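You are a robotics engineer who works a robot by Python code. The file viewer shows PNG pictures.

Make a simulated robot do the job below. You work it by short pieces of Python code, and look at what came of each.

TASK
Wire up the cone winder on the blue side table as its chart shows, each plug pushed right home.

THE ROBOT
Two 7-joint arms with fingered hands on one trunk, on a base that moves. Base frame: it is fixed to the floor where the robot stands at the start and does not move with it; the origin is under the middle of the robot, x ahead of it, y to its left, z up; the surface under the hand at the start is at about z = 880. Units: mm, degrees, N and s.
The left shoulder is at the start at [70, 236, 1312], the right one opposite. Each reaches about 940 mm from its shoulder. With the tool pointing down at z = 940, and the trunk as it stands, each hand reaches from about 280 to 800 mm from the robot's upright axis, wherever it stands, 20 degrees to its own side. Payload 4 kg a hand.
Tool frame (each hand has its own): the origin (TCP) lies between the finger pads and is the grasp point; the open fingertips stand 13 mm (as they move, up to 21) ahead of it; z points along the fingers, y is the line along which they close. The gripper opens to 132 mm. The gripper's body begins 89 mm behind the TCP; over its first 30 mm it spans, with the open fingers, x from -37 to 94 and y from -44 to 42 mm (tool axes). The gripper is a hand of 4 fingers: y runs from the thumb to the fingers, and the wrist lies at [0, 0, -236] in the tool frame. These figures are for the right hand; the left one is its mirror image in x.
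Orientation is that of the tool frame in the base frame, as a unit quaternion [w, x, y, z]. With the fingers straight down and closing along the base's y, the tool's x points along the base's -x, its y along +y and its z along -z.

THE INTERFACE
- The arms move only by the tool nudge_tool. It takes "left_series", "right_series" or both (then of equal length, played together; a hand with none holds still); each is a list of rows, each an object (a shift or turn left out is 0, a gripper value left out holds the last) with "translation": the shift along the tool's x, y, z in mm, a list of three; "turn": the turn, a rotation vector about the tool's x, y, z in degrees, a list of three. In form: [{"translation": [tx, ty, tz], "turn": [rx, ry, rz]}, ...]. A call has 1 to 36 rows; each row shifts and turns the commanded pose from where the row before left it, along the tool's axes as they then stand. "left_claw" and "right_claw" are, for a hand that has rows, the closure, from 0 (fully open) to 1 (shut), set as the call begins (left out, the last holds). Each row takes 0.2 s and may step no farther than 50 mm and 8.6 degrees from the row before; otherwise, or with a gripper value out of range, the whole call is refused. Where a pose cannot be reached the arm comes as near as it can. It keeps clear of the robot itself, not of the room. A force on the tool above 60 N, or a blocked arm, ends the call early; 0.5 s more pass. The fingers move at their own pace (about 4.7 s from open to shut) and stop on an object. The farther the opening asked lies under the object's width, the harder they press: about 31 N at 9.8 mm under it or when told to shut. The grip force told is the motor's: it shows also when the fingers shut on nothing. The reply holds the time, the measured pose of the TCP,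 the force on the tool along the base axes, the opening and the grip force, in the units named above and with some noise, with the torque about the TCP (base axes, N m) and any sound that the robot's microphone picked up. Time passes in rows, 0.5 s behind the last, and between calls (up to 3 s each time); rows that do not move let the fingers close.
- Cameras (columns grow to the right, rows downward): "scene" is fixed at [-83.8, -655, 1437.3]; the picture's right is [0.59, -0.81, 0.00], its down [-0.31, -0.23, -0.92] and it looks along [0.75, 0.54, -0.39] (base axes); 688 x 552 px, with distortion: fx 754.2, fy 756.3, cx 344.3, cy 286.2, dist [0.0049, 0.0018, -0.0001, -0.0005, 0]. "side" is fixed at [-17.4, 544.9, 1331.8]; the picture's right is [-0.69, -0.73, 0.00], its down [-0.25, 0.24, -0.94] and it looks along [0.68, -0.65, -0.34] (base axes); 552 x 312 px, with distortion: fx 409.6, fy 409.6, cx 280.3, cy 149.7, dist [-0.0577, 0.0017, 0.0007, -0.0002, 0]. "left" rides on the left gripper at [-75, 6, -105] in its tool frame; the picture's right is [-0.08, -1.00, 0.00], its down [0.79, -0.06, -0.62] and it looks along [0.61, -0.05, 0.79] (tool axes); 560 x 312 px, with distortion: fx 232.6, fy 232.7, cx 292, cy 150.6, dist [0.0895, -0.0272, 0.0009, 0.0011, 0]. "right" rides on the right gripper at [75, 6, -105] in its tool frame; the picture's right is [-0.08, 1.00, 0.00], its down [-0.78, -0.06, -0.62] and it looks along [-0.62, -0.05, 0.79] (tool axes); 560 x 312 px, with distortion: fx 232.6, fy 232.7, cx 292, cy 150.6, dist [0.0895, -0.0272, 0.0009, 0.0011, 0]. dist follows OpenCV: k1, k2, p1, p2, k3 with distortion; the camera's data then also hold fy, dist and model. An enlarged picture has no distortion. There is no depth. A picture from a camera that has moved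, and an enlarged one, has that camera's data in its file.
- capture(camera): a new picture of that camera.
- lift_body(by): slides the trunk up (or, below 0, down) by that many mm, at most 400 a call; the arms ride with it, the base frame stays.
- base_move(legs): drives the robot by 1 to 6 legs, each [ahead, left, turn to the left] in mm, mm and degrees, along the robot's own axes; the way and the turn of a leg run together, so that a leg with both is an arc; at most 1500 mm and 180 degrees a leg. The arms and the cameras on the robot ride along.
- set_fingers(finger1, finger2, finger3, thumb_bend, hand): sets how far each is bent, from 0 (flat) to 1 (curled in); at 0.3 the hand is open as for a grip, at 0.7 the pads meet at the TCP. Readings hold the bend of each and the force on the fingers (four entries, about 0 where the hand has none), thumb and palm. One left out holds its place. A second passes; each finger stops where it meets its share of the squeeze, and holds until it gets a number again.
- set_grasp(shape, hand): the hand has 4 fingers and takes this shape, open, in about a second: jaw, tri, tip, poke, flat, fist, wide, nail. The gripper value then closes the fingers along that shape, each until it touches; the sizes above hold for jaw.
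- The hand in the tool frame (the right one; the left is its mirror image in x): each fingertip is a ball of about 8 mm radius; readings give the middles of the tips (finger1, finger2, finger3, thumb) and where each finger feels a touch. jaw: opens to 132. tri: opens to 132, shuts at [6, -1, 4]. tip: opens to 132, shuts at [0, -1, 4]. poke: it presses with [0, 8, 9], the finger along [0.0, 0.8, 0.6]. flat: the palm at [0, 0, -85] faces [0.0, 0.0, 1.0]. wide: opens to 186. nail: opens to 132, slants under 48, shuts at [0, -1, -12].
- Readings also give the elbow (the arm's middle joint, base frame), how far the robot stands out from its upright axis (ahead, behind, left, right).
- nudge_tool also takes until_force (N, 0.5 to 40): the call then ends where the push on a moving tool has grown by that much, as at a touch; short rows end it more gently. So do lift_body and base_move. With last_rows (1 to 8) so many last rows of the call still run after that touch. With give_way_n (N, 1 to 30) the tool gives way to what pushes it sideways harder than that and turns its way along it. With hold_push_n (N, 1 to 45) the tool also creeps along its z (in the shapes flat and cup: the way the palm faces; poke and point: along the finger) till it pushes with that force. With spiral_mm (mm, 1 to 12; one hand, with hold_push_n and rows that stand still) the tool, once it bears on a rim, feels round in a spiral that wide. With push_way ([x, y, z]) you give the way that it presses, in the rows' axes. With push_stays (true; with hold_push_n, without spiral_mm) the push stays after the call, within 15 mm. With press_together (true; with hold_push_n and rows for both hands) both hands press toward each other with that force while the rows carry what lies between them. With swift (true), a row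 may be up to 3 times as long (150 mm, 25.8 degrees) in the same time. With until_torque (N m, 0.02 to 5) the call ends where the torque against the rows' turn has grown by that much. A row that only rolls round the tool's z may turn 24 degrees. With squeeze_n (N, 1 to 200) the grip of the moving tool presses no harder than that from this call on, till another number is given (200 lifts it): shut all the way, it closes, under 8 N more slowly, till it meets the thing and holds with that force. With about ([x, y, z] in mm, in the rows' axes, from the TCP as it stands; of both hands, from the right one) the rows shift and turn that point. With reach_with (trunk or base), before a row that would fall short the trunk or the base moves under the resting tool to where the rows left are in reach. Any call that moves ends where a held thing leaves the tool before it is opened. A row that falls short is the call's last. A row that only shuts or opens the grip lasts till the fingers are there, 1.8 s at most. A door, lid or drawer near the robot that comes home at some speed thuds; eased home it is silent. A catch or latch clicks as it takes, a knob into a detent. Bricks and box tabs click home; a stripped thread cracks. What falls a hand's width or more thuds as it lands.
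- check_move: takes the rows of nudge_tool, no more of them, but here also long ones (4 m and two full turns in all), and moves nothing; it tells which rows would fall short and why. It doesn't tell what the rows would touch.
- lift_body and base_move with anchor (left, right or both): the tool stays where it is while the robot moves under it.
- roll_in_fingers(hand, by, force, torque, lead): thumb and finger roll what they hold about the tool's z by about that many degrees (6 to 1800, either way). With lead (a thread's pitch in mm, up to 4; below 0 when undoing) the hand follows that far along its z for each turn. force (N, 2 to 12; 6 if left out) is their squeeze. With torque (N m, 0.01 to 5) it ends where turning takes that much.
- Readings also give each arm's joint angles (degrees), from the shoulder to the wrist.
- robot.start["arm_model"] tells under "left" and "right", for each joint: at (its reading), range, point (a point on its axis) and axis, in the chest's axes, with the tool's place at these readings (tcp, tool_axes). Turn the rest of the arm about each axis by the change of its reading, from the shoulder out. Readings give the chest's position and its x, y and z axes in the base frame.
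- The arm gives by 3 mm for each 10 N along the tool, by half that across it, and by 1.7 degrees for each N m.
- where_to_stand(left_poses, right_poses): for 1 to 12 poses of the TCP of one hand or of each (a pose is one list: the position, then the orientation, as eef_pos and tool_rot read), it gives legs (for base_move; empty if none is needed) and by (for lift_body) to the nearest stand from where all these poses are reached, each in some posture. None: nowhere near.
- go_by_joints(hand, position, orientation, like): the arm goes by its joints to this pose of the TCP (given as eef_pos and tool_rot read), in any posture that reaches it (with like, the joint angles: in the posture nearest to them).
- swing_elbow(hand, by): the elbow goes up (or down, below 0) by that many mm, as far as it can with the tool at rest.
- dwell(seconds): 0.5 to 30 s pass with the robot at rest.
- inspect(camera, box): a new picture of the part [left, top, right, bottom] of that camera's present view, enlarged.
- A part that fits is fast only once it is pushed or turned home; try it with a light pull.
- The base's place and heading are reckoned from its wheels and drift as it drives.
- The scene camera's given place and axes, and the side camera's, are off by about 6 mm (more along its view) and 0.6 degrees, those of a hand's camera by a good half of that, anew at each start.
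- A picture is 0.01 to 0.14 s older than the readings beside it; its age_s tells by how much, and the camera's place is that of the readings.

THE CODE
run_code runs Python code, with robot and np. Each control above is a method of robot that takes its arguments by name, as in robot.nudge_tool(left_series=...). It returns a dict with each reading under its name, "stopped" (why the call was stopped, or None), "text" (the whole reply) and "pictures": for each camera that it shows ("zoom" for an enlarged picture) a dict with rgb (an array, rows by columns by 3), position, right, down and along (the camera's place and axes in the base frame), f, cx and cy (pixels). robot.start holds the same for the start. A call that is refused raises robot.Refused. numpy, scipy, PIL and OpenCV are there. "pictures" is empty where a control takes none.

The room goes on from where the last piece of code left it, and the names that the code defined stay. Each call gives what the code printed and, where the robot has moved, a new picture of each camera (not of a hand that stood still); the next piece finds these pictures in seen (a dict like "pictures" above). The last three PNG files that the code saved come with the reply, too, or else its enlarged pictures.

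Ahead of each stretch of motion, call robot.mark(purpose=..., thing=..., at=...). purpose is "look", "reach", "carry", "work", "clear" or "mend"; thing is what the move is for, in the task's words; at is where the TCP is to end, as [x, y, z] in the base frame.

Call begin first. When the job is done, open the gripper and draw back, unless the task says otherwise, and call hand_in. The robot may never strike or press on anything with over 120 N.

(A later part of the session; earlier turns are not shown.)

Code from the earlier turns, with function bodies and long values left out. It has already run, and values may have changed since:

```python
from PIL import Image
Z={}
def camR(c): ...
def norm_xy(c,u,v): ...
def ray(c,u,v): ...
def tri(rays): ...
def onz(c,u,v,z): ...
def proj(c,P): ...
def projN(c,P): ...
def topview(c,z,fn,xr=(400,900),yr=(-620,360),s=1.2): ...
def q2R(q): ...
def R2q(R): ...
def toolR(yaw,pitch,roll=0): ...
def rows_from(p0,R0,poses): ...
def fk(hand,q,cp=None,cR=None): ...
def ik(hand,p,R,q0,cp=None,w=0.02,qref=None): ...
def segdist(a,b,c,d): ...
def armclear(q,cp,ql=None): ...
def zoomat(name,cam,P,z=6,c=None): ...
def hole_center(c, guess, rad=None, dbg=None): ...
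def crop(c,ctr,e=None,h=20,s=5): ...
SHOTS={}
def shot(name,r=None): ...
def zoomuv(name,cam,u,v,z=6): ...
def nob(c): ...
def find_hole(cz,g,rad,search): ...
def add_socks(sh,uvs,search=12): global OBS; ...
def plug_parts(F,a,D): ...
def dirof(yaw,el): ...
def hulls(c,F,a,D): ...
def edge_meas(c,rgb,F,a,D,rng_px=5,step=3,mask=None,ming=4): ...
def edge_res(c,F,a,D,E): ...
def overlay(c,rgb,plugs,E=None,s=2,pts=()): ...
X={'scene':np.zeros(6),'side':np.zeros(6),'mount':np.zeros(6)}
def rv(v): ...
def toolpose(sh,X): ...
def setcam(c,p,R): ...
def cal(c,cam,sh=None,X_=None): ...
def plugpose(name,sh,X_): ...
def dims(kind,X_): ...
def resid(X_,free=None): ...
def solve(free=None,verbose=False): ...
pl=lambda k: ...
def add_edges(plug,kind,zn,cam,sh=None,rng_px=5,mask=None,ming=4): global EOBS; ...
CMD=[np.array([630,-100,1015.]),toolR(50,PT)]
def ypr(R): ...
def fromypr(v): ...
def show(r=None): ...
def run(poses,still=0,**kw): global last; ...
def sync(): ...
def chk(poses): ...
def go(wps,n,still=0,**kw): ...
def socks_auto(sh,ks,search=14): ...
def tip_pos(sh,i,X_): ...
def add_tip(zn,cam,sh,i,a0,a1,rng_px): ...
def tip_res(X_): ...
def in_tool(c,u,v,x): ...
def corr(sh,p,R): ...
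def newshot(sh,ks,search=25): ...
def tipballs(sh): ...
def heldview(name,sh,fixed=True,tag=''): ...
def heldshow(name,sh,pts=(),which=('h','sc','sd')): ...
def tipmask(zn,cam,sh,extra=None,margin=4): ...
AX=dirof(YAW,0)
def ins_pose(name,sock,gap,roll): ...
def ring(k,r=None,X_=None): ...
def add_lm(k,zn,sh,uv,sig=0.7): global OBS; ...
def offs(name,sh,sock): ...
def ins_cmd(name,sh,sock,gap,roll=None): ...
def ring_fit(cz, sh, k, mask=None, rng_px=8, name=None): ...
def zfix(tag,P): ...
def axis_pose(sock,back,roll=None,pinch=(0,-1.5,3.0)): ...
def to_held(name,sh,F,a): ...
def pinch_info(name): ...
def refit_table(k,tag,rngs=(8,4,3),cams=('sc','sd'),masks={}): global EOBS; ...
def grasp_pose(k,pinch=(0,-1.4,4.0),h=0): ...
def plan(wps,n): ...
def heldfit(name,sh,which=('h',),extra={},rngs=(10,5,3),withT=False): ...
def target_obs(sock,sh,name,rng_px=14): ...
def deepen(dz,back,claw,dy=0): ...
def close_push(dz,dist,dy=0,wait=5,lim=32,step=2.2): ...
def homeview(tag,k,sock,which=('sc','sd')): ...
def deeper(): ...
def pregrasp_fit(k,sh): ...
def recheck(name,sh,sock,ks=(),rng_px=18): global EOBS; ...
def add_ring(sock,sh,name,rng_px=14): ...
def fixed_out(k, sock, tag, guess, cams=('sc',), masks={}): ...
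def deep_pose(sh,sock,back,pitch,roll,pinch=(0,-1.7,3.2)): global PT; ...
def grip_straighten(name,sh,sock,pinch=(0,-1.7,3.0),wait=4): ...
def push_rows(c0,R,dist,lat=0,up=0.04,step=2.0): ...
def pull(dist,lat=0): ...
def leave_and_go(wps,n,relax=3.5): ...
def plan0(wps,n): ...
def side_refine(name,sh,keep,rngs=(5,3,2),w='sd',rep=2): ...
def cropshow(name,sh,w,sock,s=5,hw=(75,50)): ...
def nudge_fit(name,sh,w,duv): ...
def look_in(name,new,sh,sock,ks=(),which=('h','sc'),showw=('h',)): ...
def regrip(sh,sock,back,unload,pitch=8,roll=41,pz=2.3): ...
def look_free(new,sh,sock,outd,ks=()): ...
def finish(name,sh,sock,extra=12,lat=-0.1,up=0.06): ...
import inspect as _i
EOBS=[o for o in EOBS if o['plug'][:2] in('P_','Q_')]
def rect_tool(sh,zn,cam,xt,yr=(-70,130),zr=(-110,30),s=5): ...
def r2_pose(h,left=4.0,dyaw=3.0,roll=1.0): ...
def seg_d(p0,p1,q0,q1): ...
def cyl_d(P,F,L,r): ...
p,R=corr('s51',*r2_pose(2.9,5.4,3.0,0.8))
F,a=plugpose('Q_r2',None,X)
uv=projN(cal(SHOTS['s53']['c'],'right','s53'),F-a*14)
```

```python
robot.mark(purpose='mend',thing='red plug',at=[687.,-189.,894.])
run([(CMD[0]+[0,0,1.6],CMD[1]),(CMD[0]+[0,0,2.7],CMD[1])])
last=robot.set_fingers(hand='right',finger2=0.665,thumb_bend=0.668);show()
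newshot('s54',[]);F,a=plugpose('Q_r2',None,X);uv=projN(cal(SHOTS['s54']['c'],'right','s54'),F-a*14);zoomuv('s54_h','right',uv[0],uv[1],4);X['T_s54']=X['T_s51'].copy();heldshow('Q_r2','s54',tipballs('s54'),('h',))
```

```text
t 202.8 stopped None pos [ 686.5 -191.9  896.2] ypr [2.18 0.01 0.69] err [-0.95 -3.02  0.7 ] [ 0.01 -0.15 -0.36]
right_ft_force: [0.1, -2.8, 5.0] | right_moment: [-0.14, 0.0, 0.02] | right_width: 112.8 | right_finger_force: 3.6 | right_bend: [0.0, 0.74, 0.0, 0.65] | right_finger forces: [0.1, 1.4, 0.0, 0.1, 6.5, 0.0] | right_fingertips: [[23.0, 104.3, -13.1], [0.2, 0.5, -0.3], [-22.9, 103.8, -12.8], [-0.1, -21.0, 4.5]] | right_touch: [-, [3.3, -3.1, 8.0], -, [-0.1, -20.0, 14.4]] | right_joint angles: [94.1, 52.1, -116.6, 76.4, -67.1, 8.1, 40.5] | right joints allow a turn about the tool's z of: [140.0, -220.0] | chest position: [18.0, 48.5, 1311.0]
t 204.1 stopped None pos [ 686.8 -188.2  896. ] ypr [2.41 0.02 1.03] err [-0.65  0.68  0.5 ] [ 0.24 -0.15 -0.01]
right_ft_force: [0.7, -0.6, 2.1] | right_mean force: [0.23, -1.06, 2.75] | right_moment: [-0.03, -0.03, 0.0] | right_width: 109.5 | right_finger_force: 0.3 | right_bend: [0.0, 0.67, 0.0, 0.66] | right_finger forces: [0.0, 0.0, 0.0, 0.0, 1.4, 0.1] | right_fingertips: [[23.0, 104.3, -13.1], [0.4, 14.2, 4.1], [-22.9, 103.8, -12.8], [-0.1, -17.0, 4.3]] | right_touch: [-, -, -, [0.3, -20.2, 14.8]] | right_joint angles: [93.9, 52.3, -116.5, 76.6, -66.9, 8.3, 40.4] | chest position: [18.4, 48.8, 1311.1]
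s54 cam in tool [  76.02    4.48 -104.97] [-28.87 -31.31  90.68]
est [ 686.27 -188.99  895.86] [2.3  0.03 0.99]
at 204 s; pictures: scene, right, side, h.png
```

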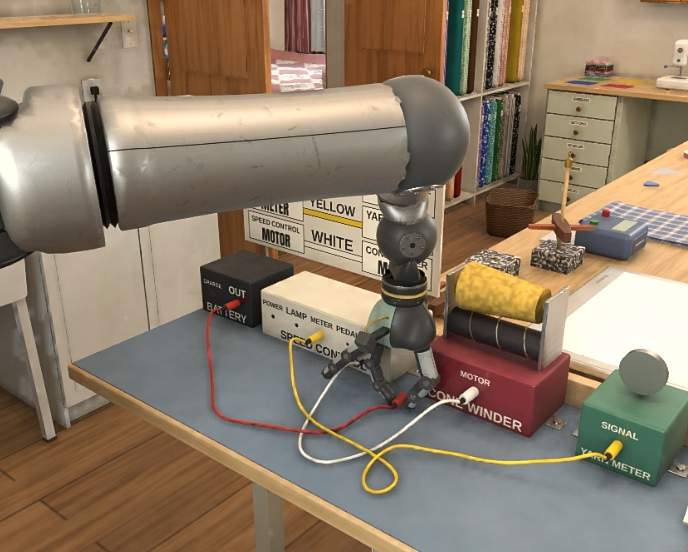

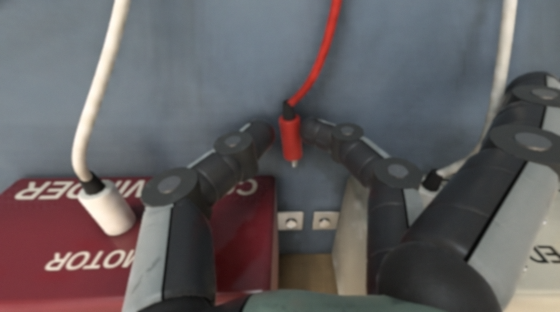

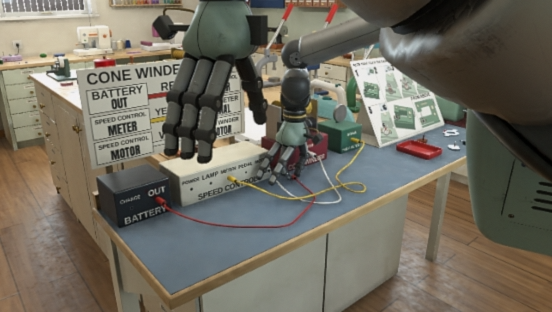

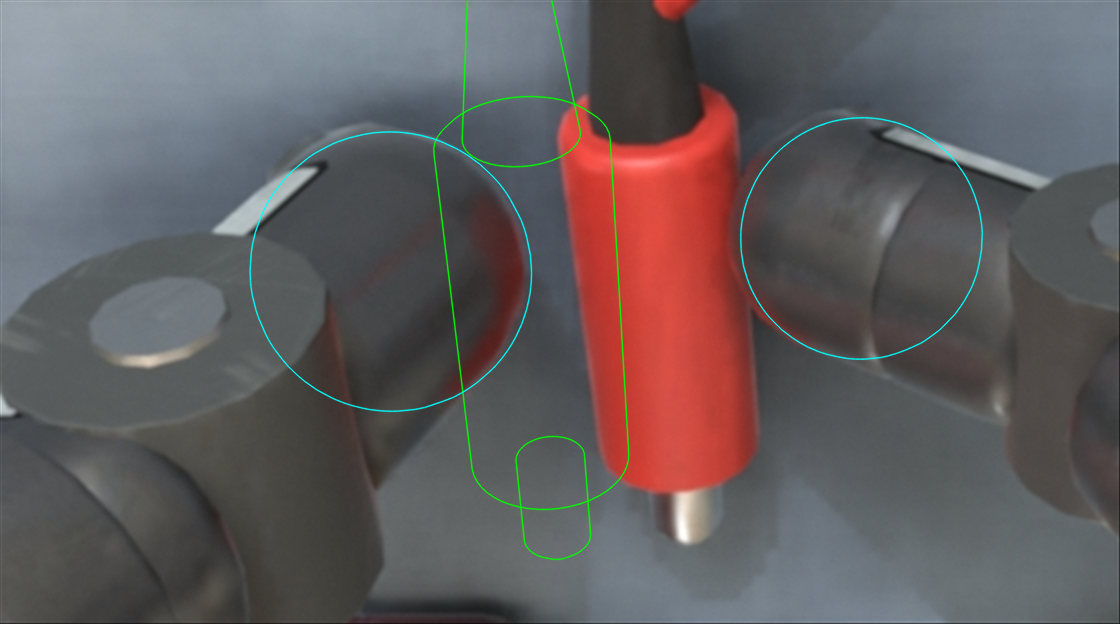

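```python
last=robot.set_fingers(hand='right',thumb_bend=0.688);show()
run([(CMD[0]+[-0.5,0,-1.5],CMD[1]),(CMD[0]+[-0.6,0,-2.7],CMD[1])],squeeze_n=16)
last=robot.set_fingers(hand='right',finger2=0.715,thumb_bend=0.735);show()
newshot('s55',[]);F,a=plugpose('Q_r2',None,X);uv=projN(cal(SHOTS['s55']['c'],'right','s55'),F-a*14+[0,8,0]);zoomuv('s55_h','right',uv[0],uv[1],4);X['T_s55']=X['T_s51'].copy();heldshow('Q_r2','s55',tipballs('s55'),('h',))
```

```text
t 205.2 stopped None pos [ 686.8 -188.5  895.6] ypr [2.41 0.02 1.03] err [-0.65  0.38  0.1 ] [ 0.24 -0.15 -0.01]
right_ft_force: [0.1, 0.9, -0.1] | right_mean force: [0.2, 0.0, -0.25] | right_moment: [-0.01, -0.01, 0.01] | right_width: 104.3 | right_finger_force: 0.2 | right_bend: [0.0, 0.66, 0.0, 0.68] | right_finger forces: [0.0, 0.1, 0.0, 0.0, 0.0, 0.0] | right_fingertips: [[23.0, 104.3, -13.1], [-0.2, 14.4, 5.3], [-22.9, 103.8, -12.8], [0.2, -12.7, 3.7]] | right_joint angles: [93.9, 52.3, -116.5, 76.6, -66.9, 8.3, 40.4] | chest position: [18.8, 48.9, 1311.2]
t 205.8 stopped None pos [ 686.5 -189.1  894.6] ypr [2.29 0.14 1.03] err [-0.35 -0.22  1.8 ] [ 0.13 -0.03 -0.01]
right_ft_force: [0.6, -0.4, 5.1] | right_moment: [-0.05, -0.03, 0.04] | right_width: 104.4 | right_finger_force: 2.5 | right_bend: [0.0, 0.66, 0.0, 0.68] | right_finger forces: [0.1, 0.1, 0.0, 0.1, 5.0, 0.0] | right_fingertips: [[23.0, 104.3, -13.1], [-0.2, 14.4, 5.3], [-22.9, 103.8, -12.8], [0.2, -12.7, 3.7]] | right_touch: [-, -, -, [1.6, -14.6, 14.5]] | right_joint angles: [93.7, 52.2, -116.4, 76.4, -66.7, 8.2, 40.4] | right joints allow a turn about the tool's z of: [140.0, -220.0] | chest position: [18.3, 48.9, 1311.3]
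t 206.7 stopped None pos [ 686.2 -190.   895.7] ypr [2.18 0.14 1.14] err [-0.65 -1.12  2.9 ] [ 0.01 -0.03  0.1 ]
right_ft_force: [-1.3, -2.5, 8.0] | right_mean force: [-0.26, -1.71, 6.37] | right_moment: [0.06, 0.02, 0.03] | right_width: 100.2 | right_finger_force: 10.3 | right_bend: [0.0, 0.66, 0.0, 0.7] | right_finger forces: [0.0, 12.3, 0.1, 0.0, 7.6, 0.0] | right_fingertips: [[23.0, 104.3, -13.1], [0.4, 14.9, 6.4], [-22.9, 103.8, -12.8], [-0.2, -8.2, 2.1]] | right_touch: [-, [0.6, 10.4, 11.0], -, [0.2, -2.1, 7.2]] | right_joint angles: [93.7, 52.2, -116.4, 76.1, -66.8, 8.4, 40.3] | chest position: [16.4, 49.3, 1310.5]
s55 cam in tool [  74.86    5.95 -105.18] [-28.85 -31.28  90.53]
est [ 686.1  -190.16  895.65] [2.15 0.13 1.08]
at 207 s; pictures: scene, right, side, h.png
```

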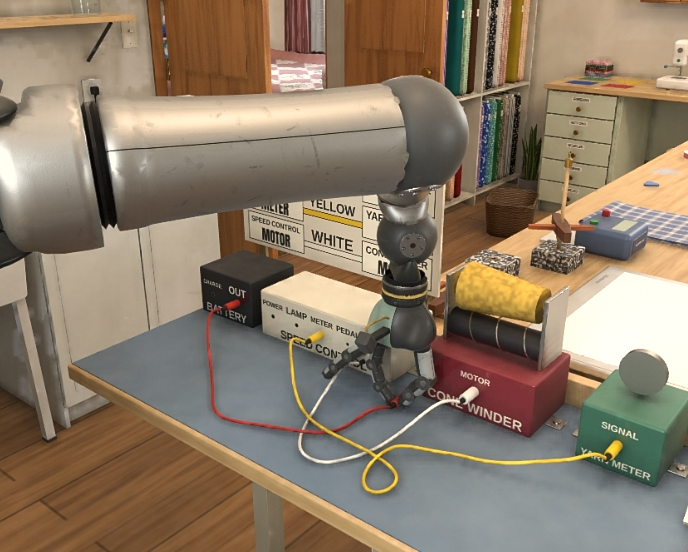

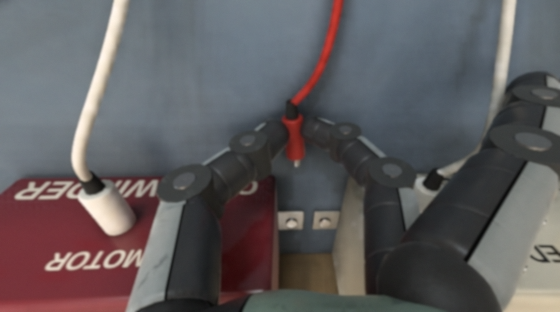

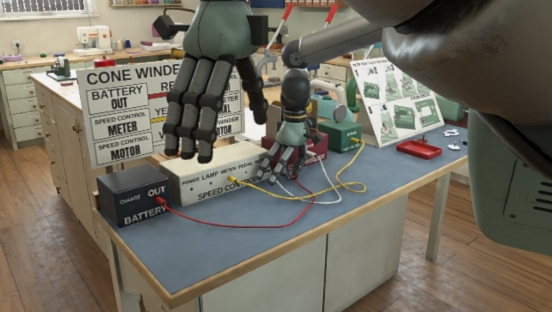

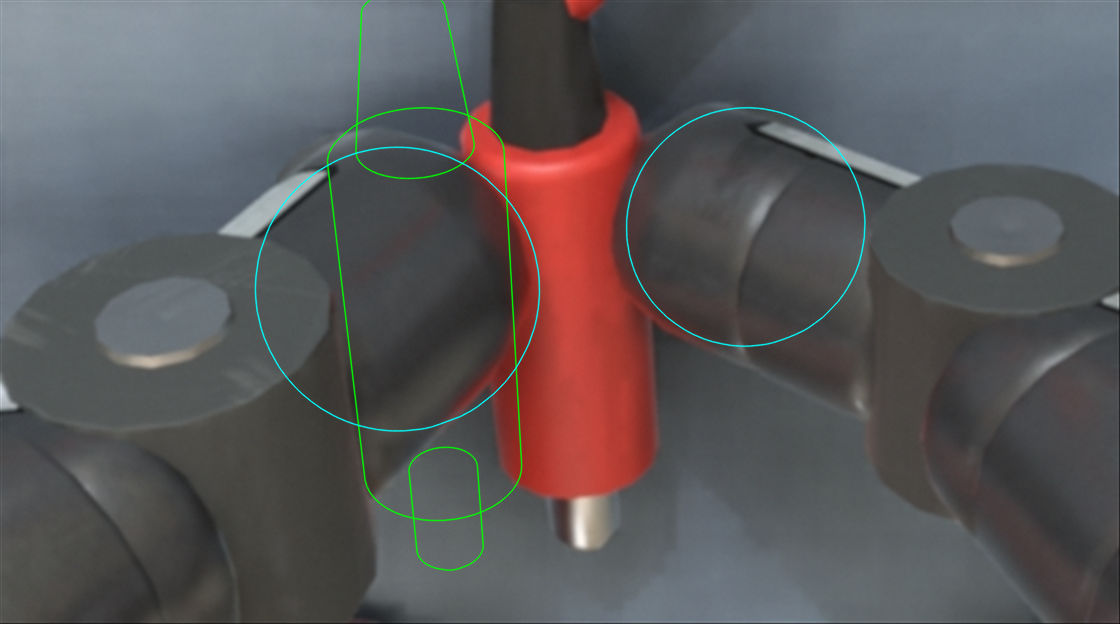

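```python
run([(CMD[0]+[0,-0.4,1.9],CMD[1])])
last=robot.set_fingers(hand='right',finger2=0.75,thumb_bend=0.745);show()
newshot('s56',[]);F,a=plugpose('Q_r2',None,X);uv=projN(cal(SHOTS['s56']['c'],'right','s56'),F-a*14+[0,8,0]);zoomuv('s56_h','right',uv[0],uv[1],4);X['T_s56']=X['T_s51'].copy();heldshow('Q_r2','s56',tipballs('s56'),('h',))
```

```text
t 207.2 stopped None pos [ 686.6 -190.6  896.8] ypr [2.41 0.02 1.03] err [-0.25 -1.32  2.1 ] [ 0.24 -0.15 -0.01]
right_ft_force: [-2.3, -1.1, 4.8] | right_moment: [0.01, 0.03, 0.03] | right_width: 99.6 | right_finger_force: 7.6 | right_bend: [0.0, 0.65, 0.0, 0.7] | right_finger forces: [0.0, 9.4, 0.0, 0.0, 5.9, 0.1] | right_fingertips: [[23.0, 104.3, -13.1], [0.3, 14.7, 7.2], [-22.9, 103.8, -12.8], [-0.2, -8.2, 2.1]] | right_touch: [-, [0.3, 11.1, 12.5], -, [0.1, -1.9, 6.9]] | right_joint angles: [93.8, 52.1, -116.4, 76.0, -66.9, 8.5, 40.1] | right joints allow a turn about the tool's z of: [140.0, -220.0] | chest position: [18.4, 51.0, 1310.9]
t 208.1 stopped None pos [ 686.7 -190.6  896.5] ypr [2.41 0.02 1.03] err [-0.15 -1.32  1.8 ] [ 0.24 -0.15 -0.01]
right_ft_force: [-1.4, 1.0, 2.4] | right_mean force: [-1.09, -0.99, 3.49] | right_moment: [0.05, 0.04, -0.02] | right_width: 99.1 | right_finger_force: 7.1 | right_bend: [0.0, 0.65, 0.0, 0.7] | right_finger forces: [0.0, 9.7, 0.0, 0.1, 5.7, 0.0] | right_fingertips: [[23.0, 104.3, -13.1], [0.3, 14.7, 7.2], [-22.9, 103.8, -12.8], [0.4, -7.1, 2.5]] | right_touch: [-, [-0.1, 11.1, 11.3], -, [0.3, -0.7, 5.5]] | right_joint angles: [93.8, 52.1, -116.4, 76.1, -66.9, 8.4, 40.2] | chest position: [18.6, 50.9, 1311.0]
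s56 cam in tool [  75.09    7.62 -103.51] [-28.99 -31.21  90.58]
est [ 686.5  -190.04  895.81] [2.37 0.04 1.04]
at 208 s; pictures: scene, side, h.png
```

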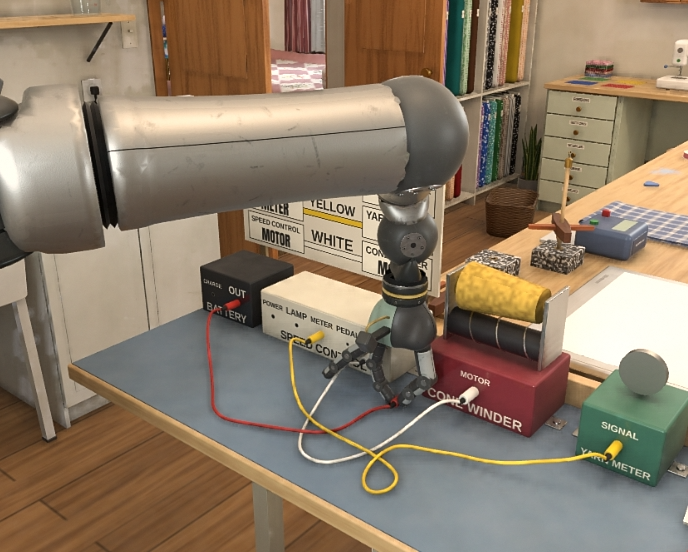

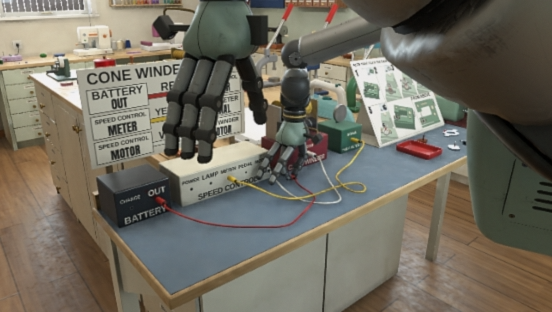

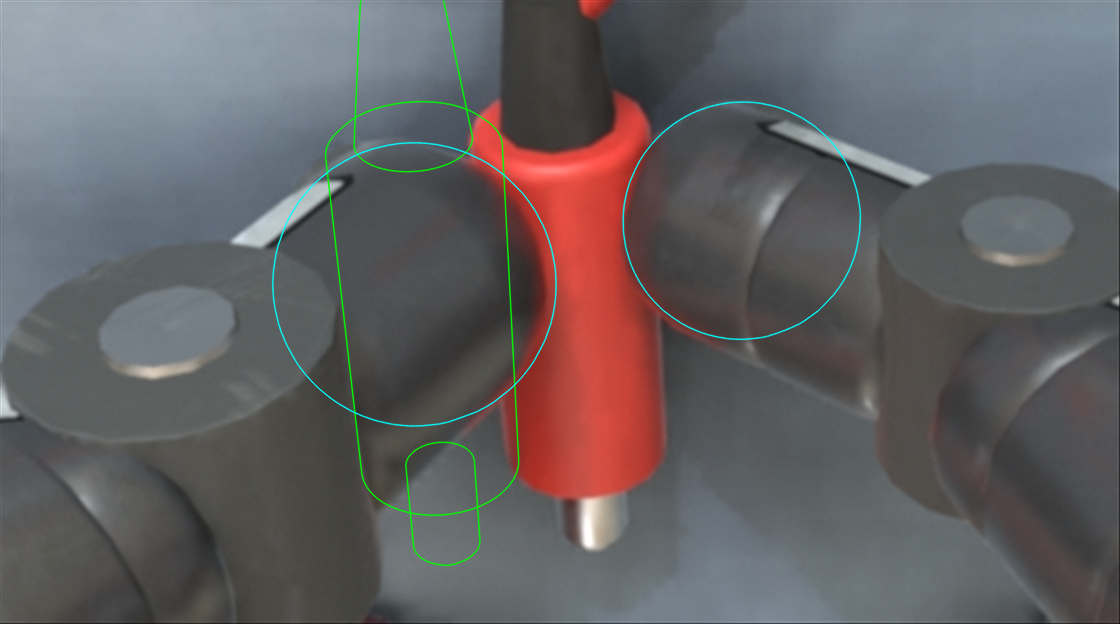

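```python
Image.fromarray(rect_tool('s48','s48_sd','side',33)).save('rect.png')
newshot('s57',[]);X['T_s57']=X['T_s51'].copy();p,R=toolpose('s57',X)
zfix('s57',p+[0,45,22])
Image.fromarray(rect_tool('s57','s57_sc','scene',10)).save('rect2.png')
Image.fromarray(Z['s57_sd']['rgb']).resize((1104,630)).save('sd.png')
```

```text
s57 cam in tool [  75.09    7.62 -103.51] [-28.99 -31.21  90.58]
est [ 686.5  -190.04  895.81] [2.37 0.04 1.04]
at 208 s; pictures: rect.png, rect2.png, sd.png
```

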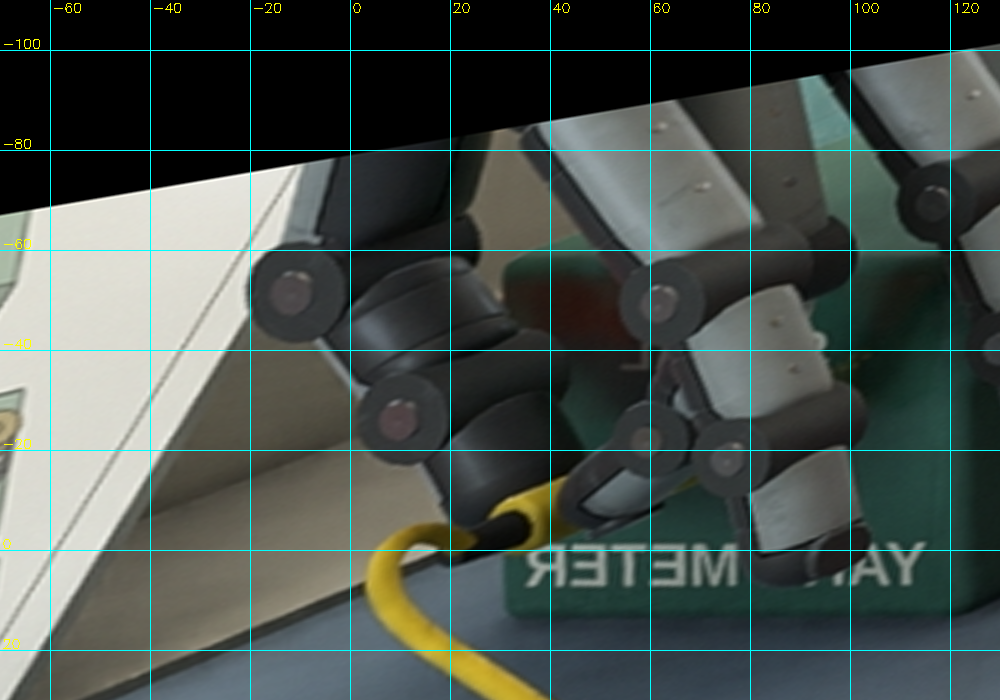

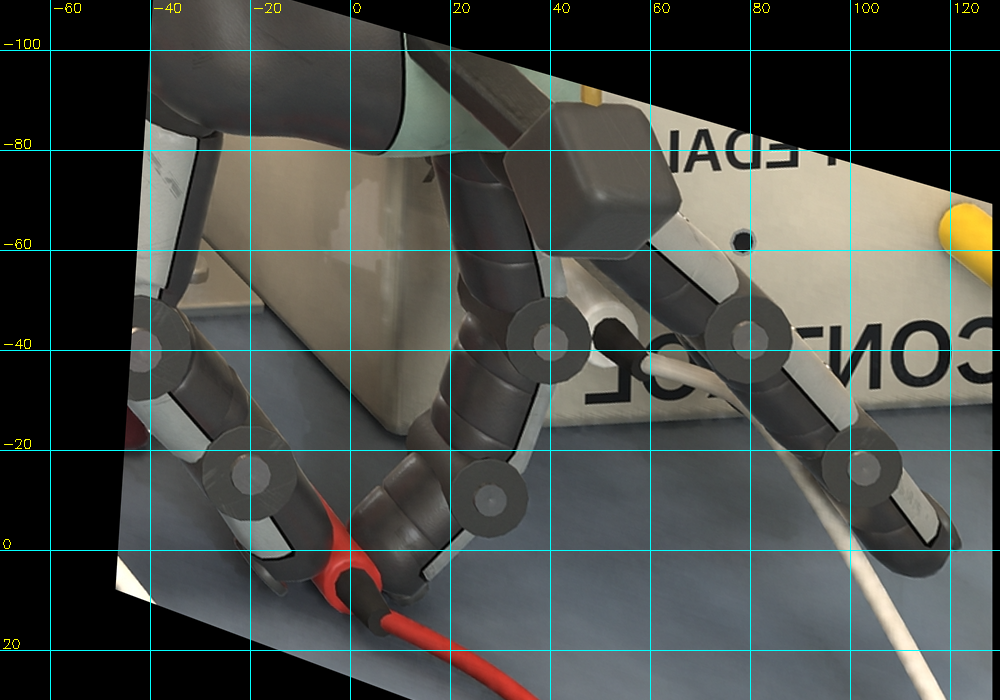

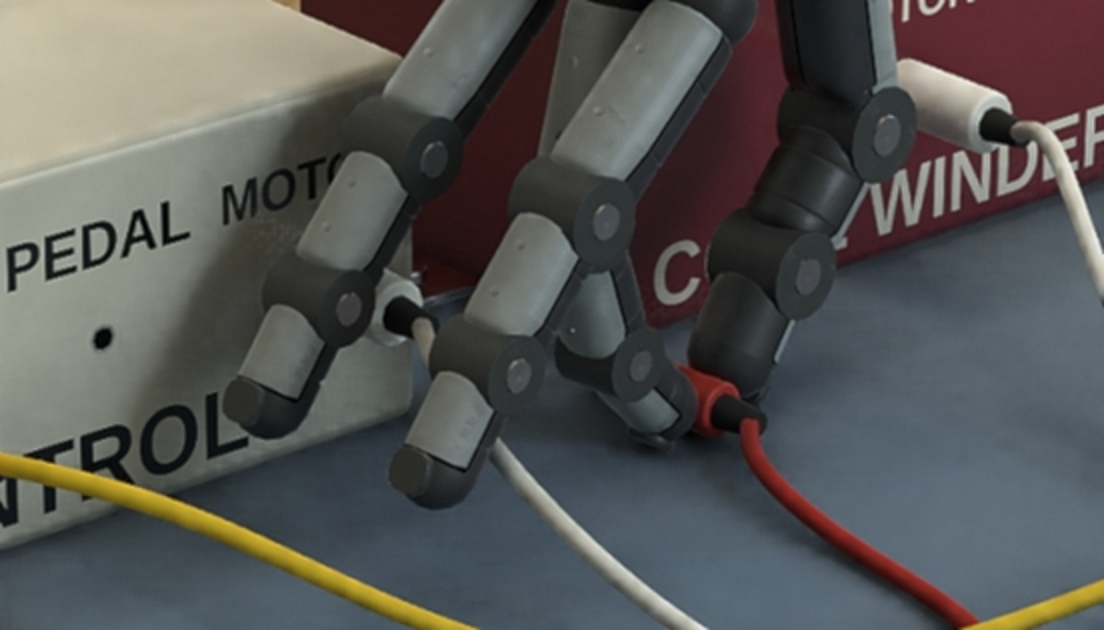

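```python
robot.mark(purpose='mend',thing='red plug',at=[682.,-168.,894.])
c0=CMD[0].copy();R0=CMD[1]
run([(c0+[0,0.5,3.5],R0),(c0+[-1.5,5,5.5],R0),(c0+[-4,12,5.5],R0),(c0+[-5.5,16.5,3.8],R0),(c0+[-6,17.3,1.5],R0)])
R1=fromypr([-0.5,0.15,-0.5])
run([(c0+[-6,17.5,1.2],R0),(c0+[-5.2,19.2,0],fromypr([0.8,0.15,0.3])),(c0+[-4.6,20.6,-1.9],R1)],still=2,right_claw=0.87,squeeze_n=15)
EOBS=[o for o in EOBS if o['plug'][:2] in('P_','Q_') and o['plug']!='Q_r2']
X['Q_r2']=np.array([702.,-169.7,885.5,-0.6,0.3])
newshot('s58',[]);F,a=plugpose('Q_r2',None,X);uv=projN(cal(SHOTS['s58']['c'],'right','s58'),F-a*14);zoomuv('s58_h','right',uv[0],uv[1],4);X['T_s58']=X['T_s51'].copy();heldshow('Q_r2','s58',tipballs('s58'),('h',))
zfix('s58',F+[-15,35,22]);heldshow('Q_r2','s58',[],('sc','sd'))
```

```text
t 209.7 stopped stopped in row 5 (right hand): the held thing left the tool; the commanded pose is now the measured one pos [ 680.8 -172.6  900.5] ypr [2.41 0.02 1.15] err [-0.05 -0.62  4.3 ] [ 0.24 -0.14  0.1 ]
right_ft_force: [0.5, -0.6, 0.0] | right_moment: [0.05, 0.02, 0.0] | right_width: 93.5 | right_finger_force: 0.0 | right_bend: [0.0, 0.69, 0.0, 0.72] | right_finger forces: [0.0, 0.0, 0.0, 0.0, 0.1, 0.0] | right_fingertips: [[23.0, 104.3, -13.1], [0.5, 10.2, 4.9], [-22.9, 103.8, -12.8], [0.4, -2.6, -2.3]] | right_joint angles: [94.1, 51.8, -115.2, 78.9, -68.0, 7.2, 43.0] | right joints allow a turn about the tool's z of: [130.0, -220.0] | chest position: [19.3, 49.4, 1310.8] | stopped in row 5 (right hand): the held thing left the tool; the commanded pose is now the measured one
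t 211.0 stopped None pos [ 681.4 -168.4  893.8] ypr [-0.46  0.35 -0.57] err [-0.85  0.28  1.  ] [ 0.04  0.2  -0.07]
right_ft_force: [-0.4, 0.9, 4.9] | right_mean force: [-0.33, 0.61, 4.99] | right_moment: [-0.05, 0.04, 0.0] | right_width: 17.2 | right_finger_force: 0.0 | right_bend: [0.01, 0.66, 0.01, 0.65] | right_finger forces: [0.1, 1.9, 0.0, 0.0, 3.2, 0.0] | right_fingertips: [[23.1, 102.3, -12.0], [-0.1, 14.3, 5.1], [-22.9, 101.8, -13.0], [0.2, -18.2, 2.9]] | right_touch: [-, [1.4, 14.2, 13.9], -, [2.9, -20.7, 13.9]] | right_joint angles: [93.0, 50.1, -115.0, 77.9, -68.2, 5.7, 46.5] | right joints allow a turn about the tool's z of: [130.0, -230.0] | chest position: [19.2, 49.2, 1310.9]
s58 cam in tool [  74.02    5.95 -105.51] [-28.92 -31.26  90.6 ]
est [ 681.64 -168.54  893.9 ] [-0.51  0.36 -0.59]
at 211 s; pictures: scene, right, side, h.png, sc.png, sd.png
```

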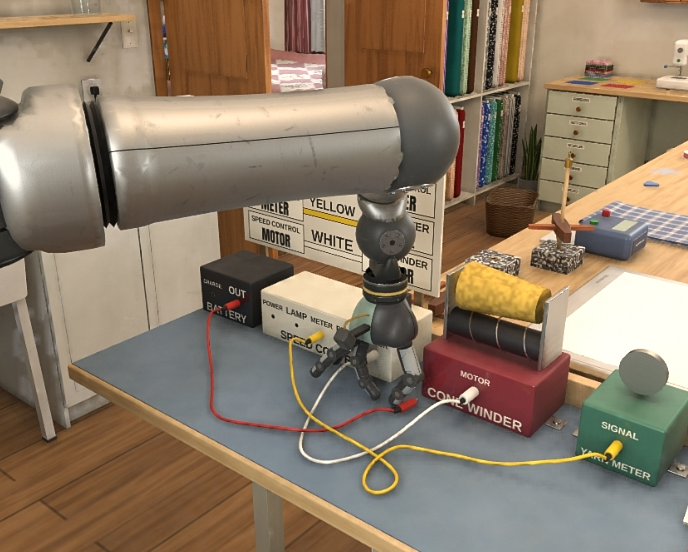

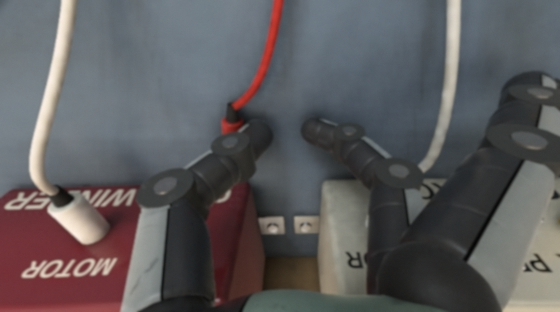

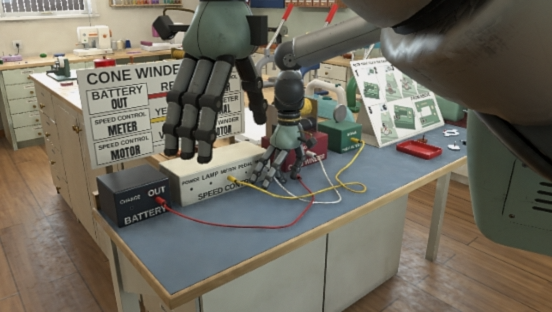

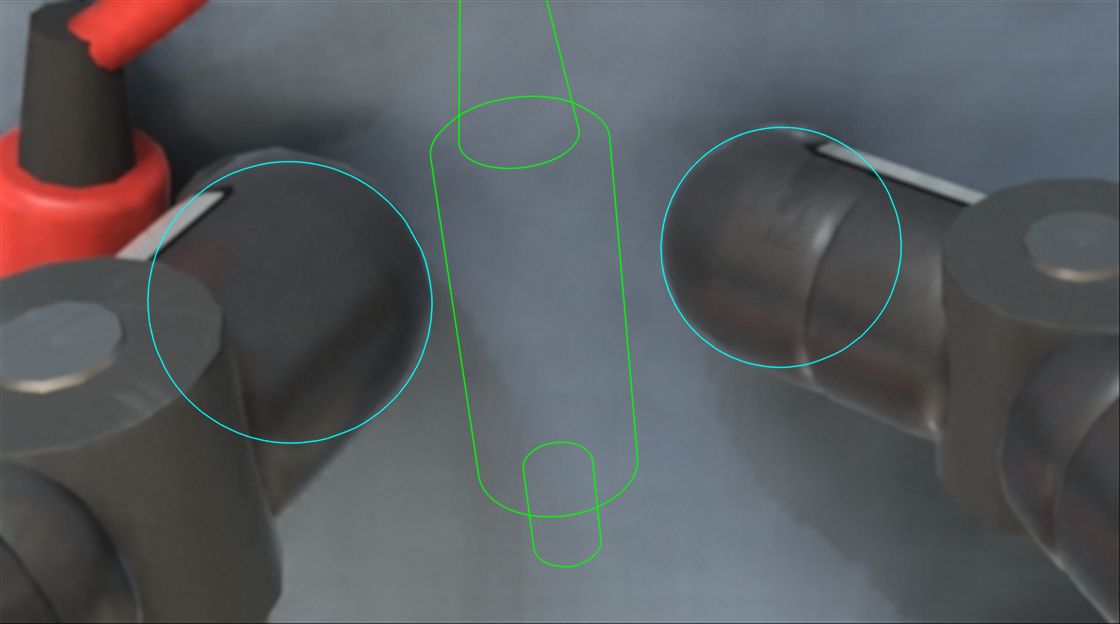

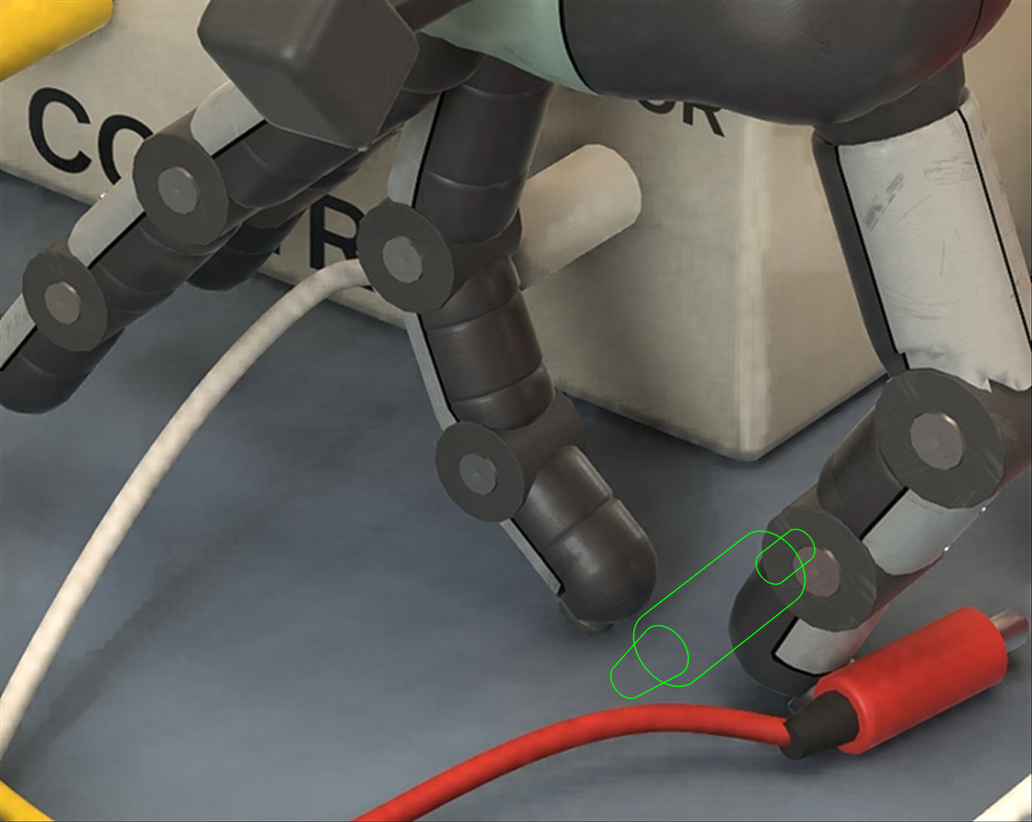

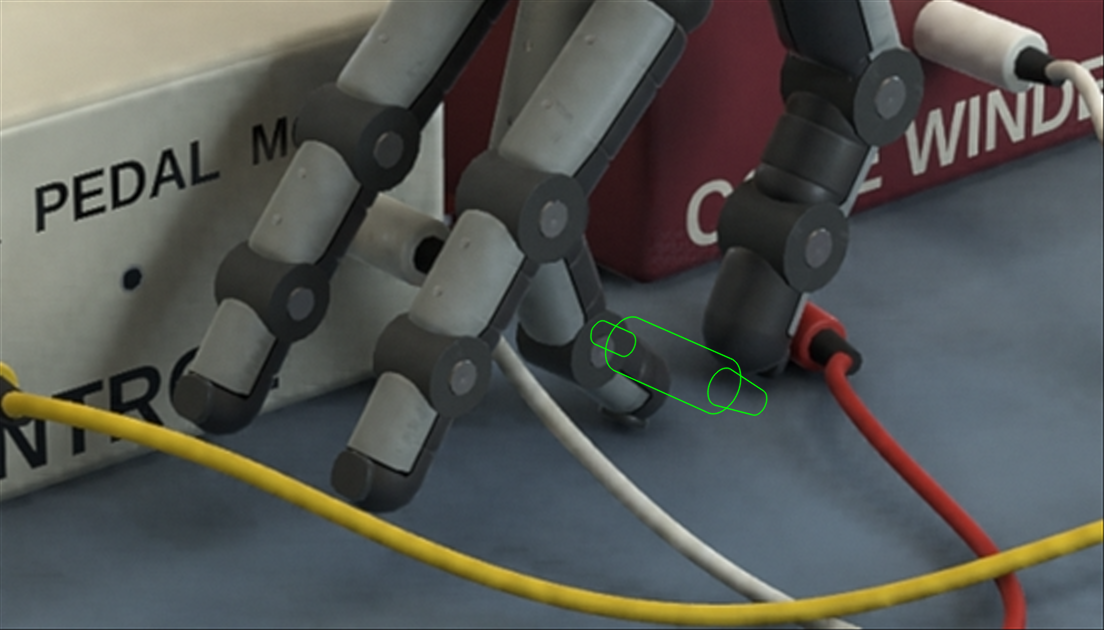

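```python
c=cal(Z['s58_sc'],'scene');sc_=Z['s58_sc']['rgb'].shape[1]/1032
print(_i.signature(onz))
A=onz(c,(978*sc_,643*sc_),885.5) if len(_i.signature(onz).parameters)==3 else onz(c,978*sc_,643*sc_,885.5)
B=onz(c,(843*sc_,716*sc_),885.5) if len(_i.signature(onz).parameters)==3 else onz(c,843*sc_,716*sc_,885.5)
print(A,B,np.linalg.norm(A-B));d=A-B
X['Q_r2']=np.r_[A,np.degrees(np.arctan2(d[1],d[0])),0.2]
refit_table('r2','fr2d',rngs=(8,5,3));heldshow('Q_r2','fr2d',[],('sc','sd'))
print(X['Q_r2'])
```

```text
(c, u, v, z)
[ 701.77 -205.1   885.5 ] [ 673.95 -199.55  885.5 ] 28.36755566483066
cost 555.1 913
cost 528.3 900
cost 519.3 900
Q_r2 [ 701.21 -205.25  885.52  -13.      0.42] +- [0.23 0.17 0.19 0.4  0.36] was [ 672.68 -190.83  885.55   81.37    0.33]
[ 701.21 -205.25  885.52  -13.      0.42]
at 211 s; pictures: sc.png, sd.png
```

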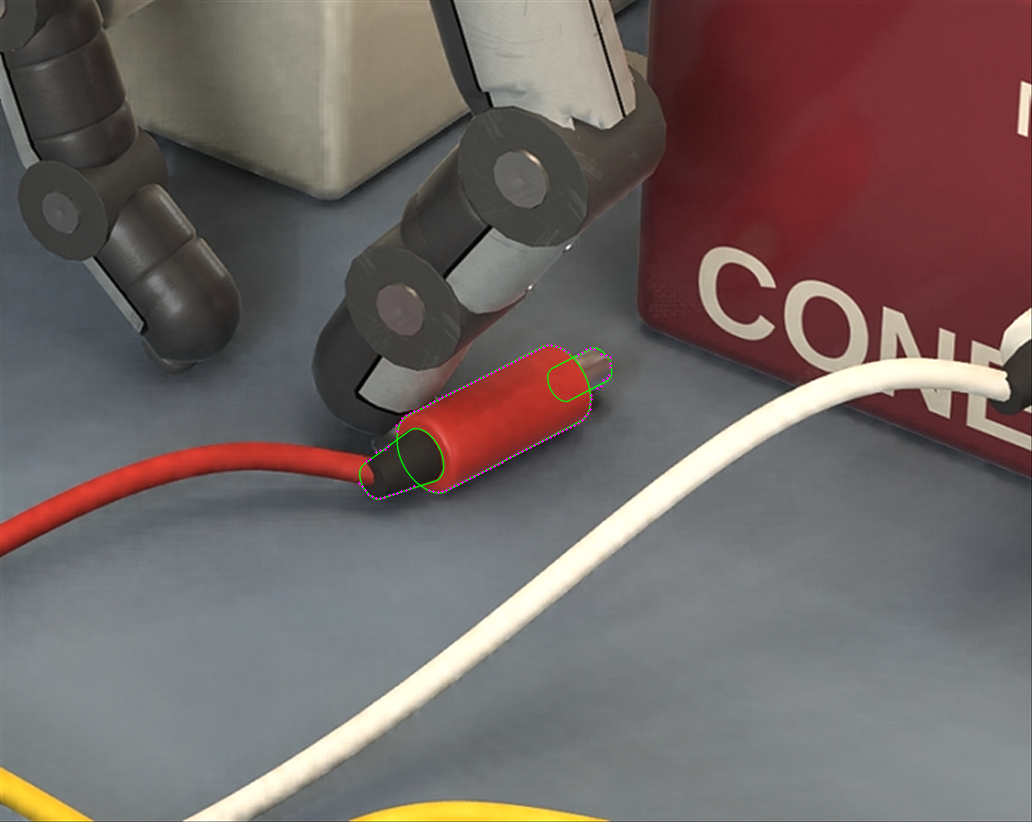

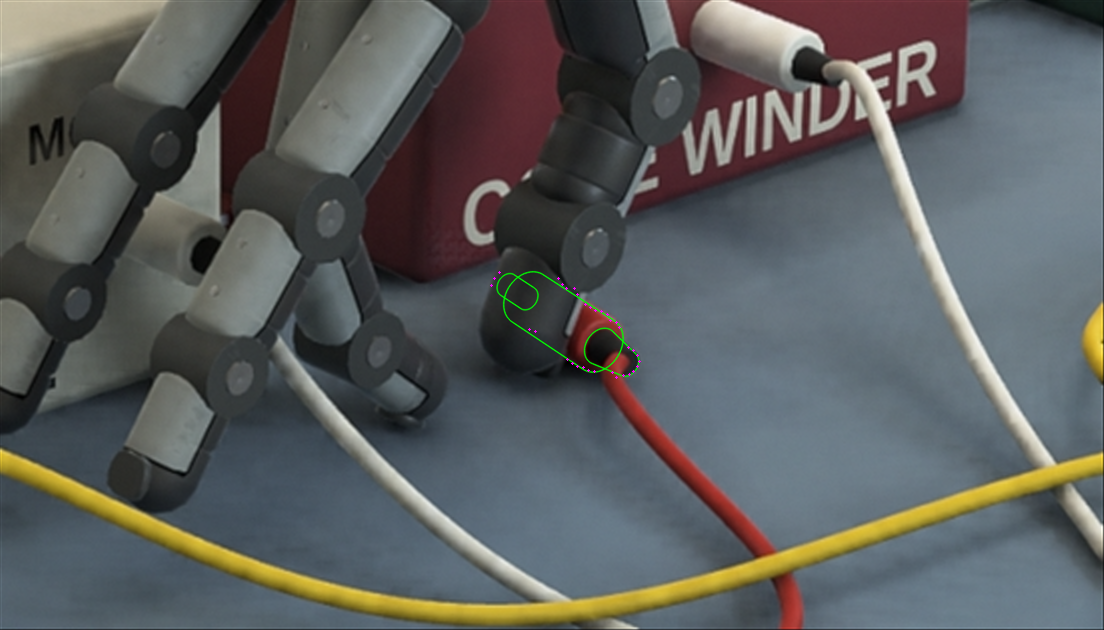

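```python
X['Q_r2']=np.array([701.5,-205.2,885.5,-12.2,0.3])
IDLE={0.02:[(64,-52),(87,-27.5),(102,-12)],0.1:[(63,-51),(83,-23.5),(94,-5)],0.27:[(60,-49),(74,-18),(78,4)]}
def idle_pts(p,R,b,x):
    J=np.array([(x,y,z) for y,z in IDLE[b]]);t=np.linspace(0,1,30)[:,None]
    return p+np.vstack([J[0]+t*(J[1]-J[0]),J[1]+t*(J[2]-J[1])])@R.T
def clear_white(p,R,b):
    P=idle_pts(p,R,b,-23)
    return np.array([cyl_d(P,X['L_smotor'],28,7)-8.5,cyl_d(P,X['L_smotor'],38,3.3)-8.5,-((P-X['L_smotor'])@AX).max()-10])
def tilt_pose(c,yaw,roll,zp):
    R=fromypr([yaw,0,roll]);return c-R@np.array([0,-1.7,zp]),R
v=X['Q_r2'];cpt=v[:3]-dirof(v[3],0)*22
for yaw in (-6,-3,0,3,6):
    for roll in (8,12,16,20):
        p,R=tilt_pose(cpt,yaw,roll,13.5-(6-18*np.sin(np.radians(roll)))/np.cos(np.radians(roll))-0.5)
        print(yaw,roll,p,clear_white(p,R,0.02),clear_white(p,R,0.1))
```

```text
-6 8 [ 680.04 -200.19  895.12] [-5.13 -1.43 10.22] [-8.5  -8.5  10.53]
-6 12 [ 679.94 -201.11  896.31] [-0.85  2.85 10.35] [-8.5  -7.07 10.64]
-6 16 [ 679.82 -202.19  897.43] [ 3.91  7.61 10.52] [-6.43 -2.73 10.77]
-6 20 [ 679.69 -203.44  898.45] [10.05 13.75 10.71] [ 0.55  4.25 10.94]
-3 8 [ 680.02 -200.19  895.12] [-4.33 -0.63 15.09] [-8.5  -8.5  15.08]
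-3 12 [ 679.97 -201.11  896.31] [-0.12  3.58 15.05] [-8.5  -6.12 15.05]
-3 16 [ 679.91 -202.2   897.43] [ 4.47  8.17 15.01] [-6.05 -2.35 15.  ]
-3 20 [ 679.84 -203.45  898.45] [10.26 13.96 14.96] [ 0.48  4.18 14.96]
0 8 [ 680.   -200.19  895.12] [-3.25  0.01 18.09] [-6.87 -7.96 18.04]
0 12 [ 680.   -201.11  896.31] [ 0.72  4.16 17.77] [-6.67 -5.35 17.73]
0 16 [ 680.   -202.2   897.43] [ 5.16  8.67 17.43] [-5.04 -1.93 17.39]
0 20 [ 680.   -203.46  898.45] [10.59 14.18 17.07] [ 0.66  4.2  17.03]
3 8 [ 679.98 -200.19  895.12] [ 0.12  0.5  21.14] [-2.5  -7.32 21.04]
3 12 [ 680.03 -201.11  896.31] [ 3.21  4.6  20.55] [-2.13 -4.76 20.46]
3 16 [ 680.08 -202.2   897.43] [ 7.09  9.06 19.91] [-1.15 -1.54 19.83]
3 20 [ 680.15 -203.45  898.45] [11.83 14.38 19.23] [ 2.47  4.26 19.16]
6 8 [ 679.96 -200.19  895.12] [ 4.23  0.97 24.24] [ 1.85 -6.62 24.1 ]
6 12 [ 680.06 -201.11  896.31] [ 6.69  5.03 23.37] [ 2.36 -4.17 23.24]
6 16 [ 680.17 -202.19  897.43] [ 9.98  9.45 22.44] [ 3.28 -1.13 22.33]
6 20 [ 680.3  -203.44  898.45] [14.   14.58 21.44] [ 5.56  4.35 21.34]
at 211 s; pictures: none, as the robot has not moved
```

```python
v=X['Q_r2'];cpt=v[:3]-dirof(v[3],0)*23
def cage_pose(c,yaw,roll,gap):
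    R=fromypr([yaw,0,roll]);low=min((R@np.array(q))[2] for q in [(0,-20.5,13.8),(0,14,14.1)])
    z=879.8-low+gap;zp=(z-c[2]+(R@np.array([0,-1.8,0]))[2])/-R[2,2]
    return c-R@np.array([0,-1.8,zp]),R
cor=lambda p,R:(p-np.array([-0.8,0.8,0.0]),fromypr(ypr(R)-[0.1,0,-0.15]))
p,R=cor(*cage_pose(cpt,-7,16,0.8));p=p+[0,1,13]
robot.mark(purpose='mend',thing='red plug',at=[float(t) for t in p])
P=plan([(CMD[0]+[0,0,16],fromypr([-1.5,0,1.5])),(CMD[0]+[-1,-17,22],fromypr([-4.5,0,9])),(p,R)],7)
for q,Rq in P: print(q,ypr(Rq),clear_white(q,Rq,0.02),q+Rq@[0,-20.5,13.8])
run(P,still=1)
EOBS=[o for o in EOBS if o['plug'][:2] in('P_','Q_') and o['plug']!='Q_r2']
newshot('s59',[]);F,a=plugpose('Q_r2',None,X);uv=projN(cal(SHOTS['s59']['c'],'right','s59'),F-a*14);zoomuv('s59_h','right',uv[0],uv[1],4);X['T_s59']=X['T_s51'].copy();heldshow('Q_r2','s59',tipballs('s59'),('h',))
zfix('s59',F+[-15,20,12]);heldshow('Q_r2','s59',[],('sc','sd'))
```

```text
[ 682.25 -168.68  897.35] [-0.68  0.1  -0.18] [14.39 18.09 17.53] [ 682.03 -189.22  883.61]
[ 682.25 -168.68  907.52] [-1.32  0.01  1.11] [21.75 25.45 16.67] [ 681.78 -188.9   893.33]
[ 682.   -173.26  912.53] [-2.64 -0.    4.2 ] [23.55 27.25 15.13] [ 681.11 -192.68  897.27]
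[ 681.29 -185.12  914.79] [-4.41 -0.    8.76] [20.81 24.51 12.61] [ 679.89 -203.23  898.03]
[ 680.51 -193.89  914.42] [-5.83 -0.   12.56] [18.88 22.58 10.52] [ 678.78 -210.81  896.49]
[ 679.82 -200.05  913.23] [-6.77 -0.   15.2 ] [18.3  22.    9.36] [ 677.92 -216.1   894.54]
[ 679.56 -202.27  912.52] [-7.1  -0.   16.15] [18.35 22.05  8.99] [ 677.6  -218.    893.56]
t 212.8 stopped None pos [ 678.7 -203.3  912.6] ypr [-7.07  0.06 15.78] err [-0.86 -1.03  0.08] [ 0.03  0.06 -0.37]
right_ft_force: [-0.2, 0.0, -0.2] | right_moment: [-0.02, 0.01, -0.01] | right_width: 16.6 | right_finger_force: 0.0 | right_bend: [0.01, 0.64, 0.01, 0.65] | right_finger forces: [0.0, 0.0, 0.0, 0.0, 0.1, 0.0] | right_fingertips: [[23.1, 102.3, -12.0], [-0.3, 17.1, 5.7], [-22.9, 101.8, -13.0], [-0.2, -18.8, 4.4]] | right_joint angles: [91.5, 64.7, -109.8, 80.7, -61.0, 15.2, 42.6] | right joints allow a turn about the tool's z of: [130.0, -220.0] | chest position: [18.7, 48.2, 1310.0]
s59 cam in tool [  75.97    6.45 -106.44] [-29.   -31.19  90.5 ]
est [ 678.17 -203.25  913.08] [-7.06  0.09 15.79]
at 213 s; pictures: scene, right, side, h.png, sc.png, sd.png
```

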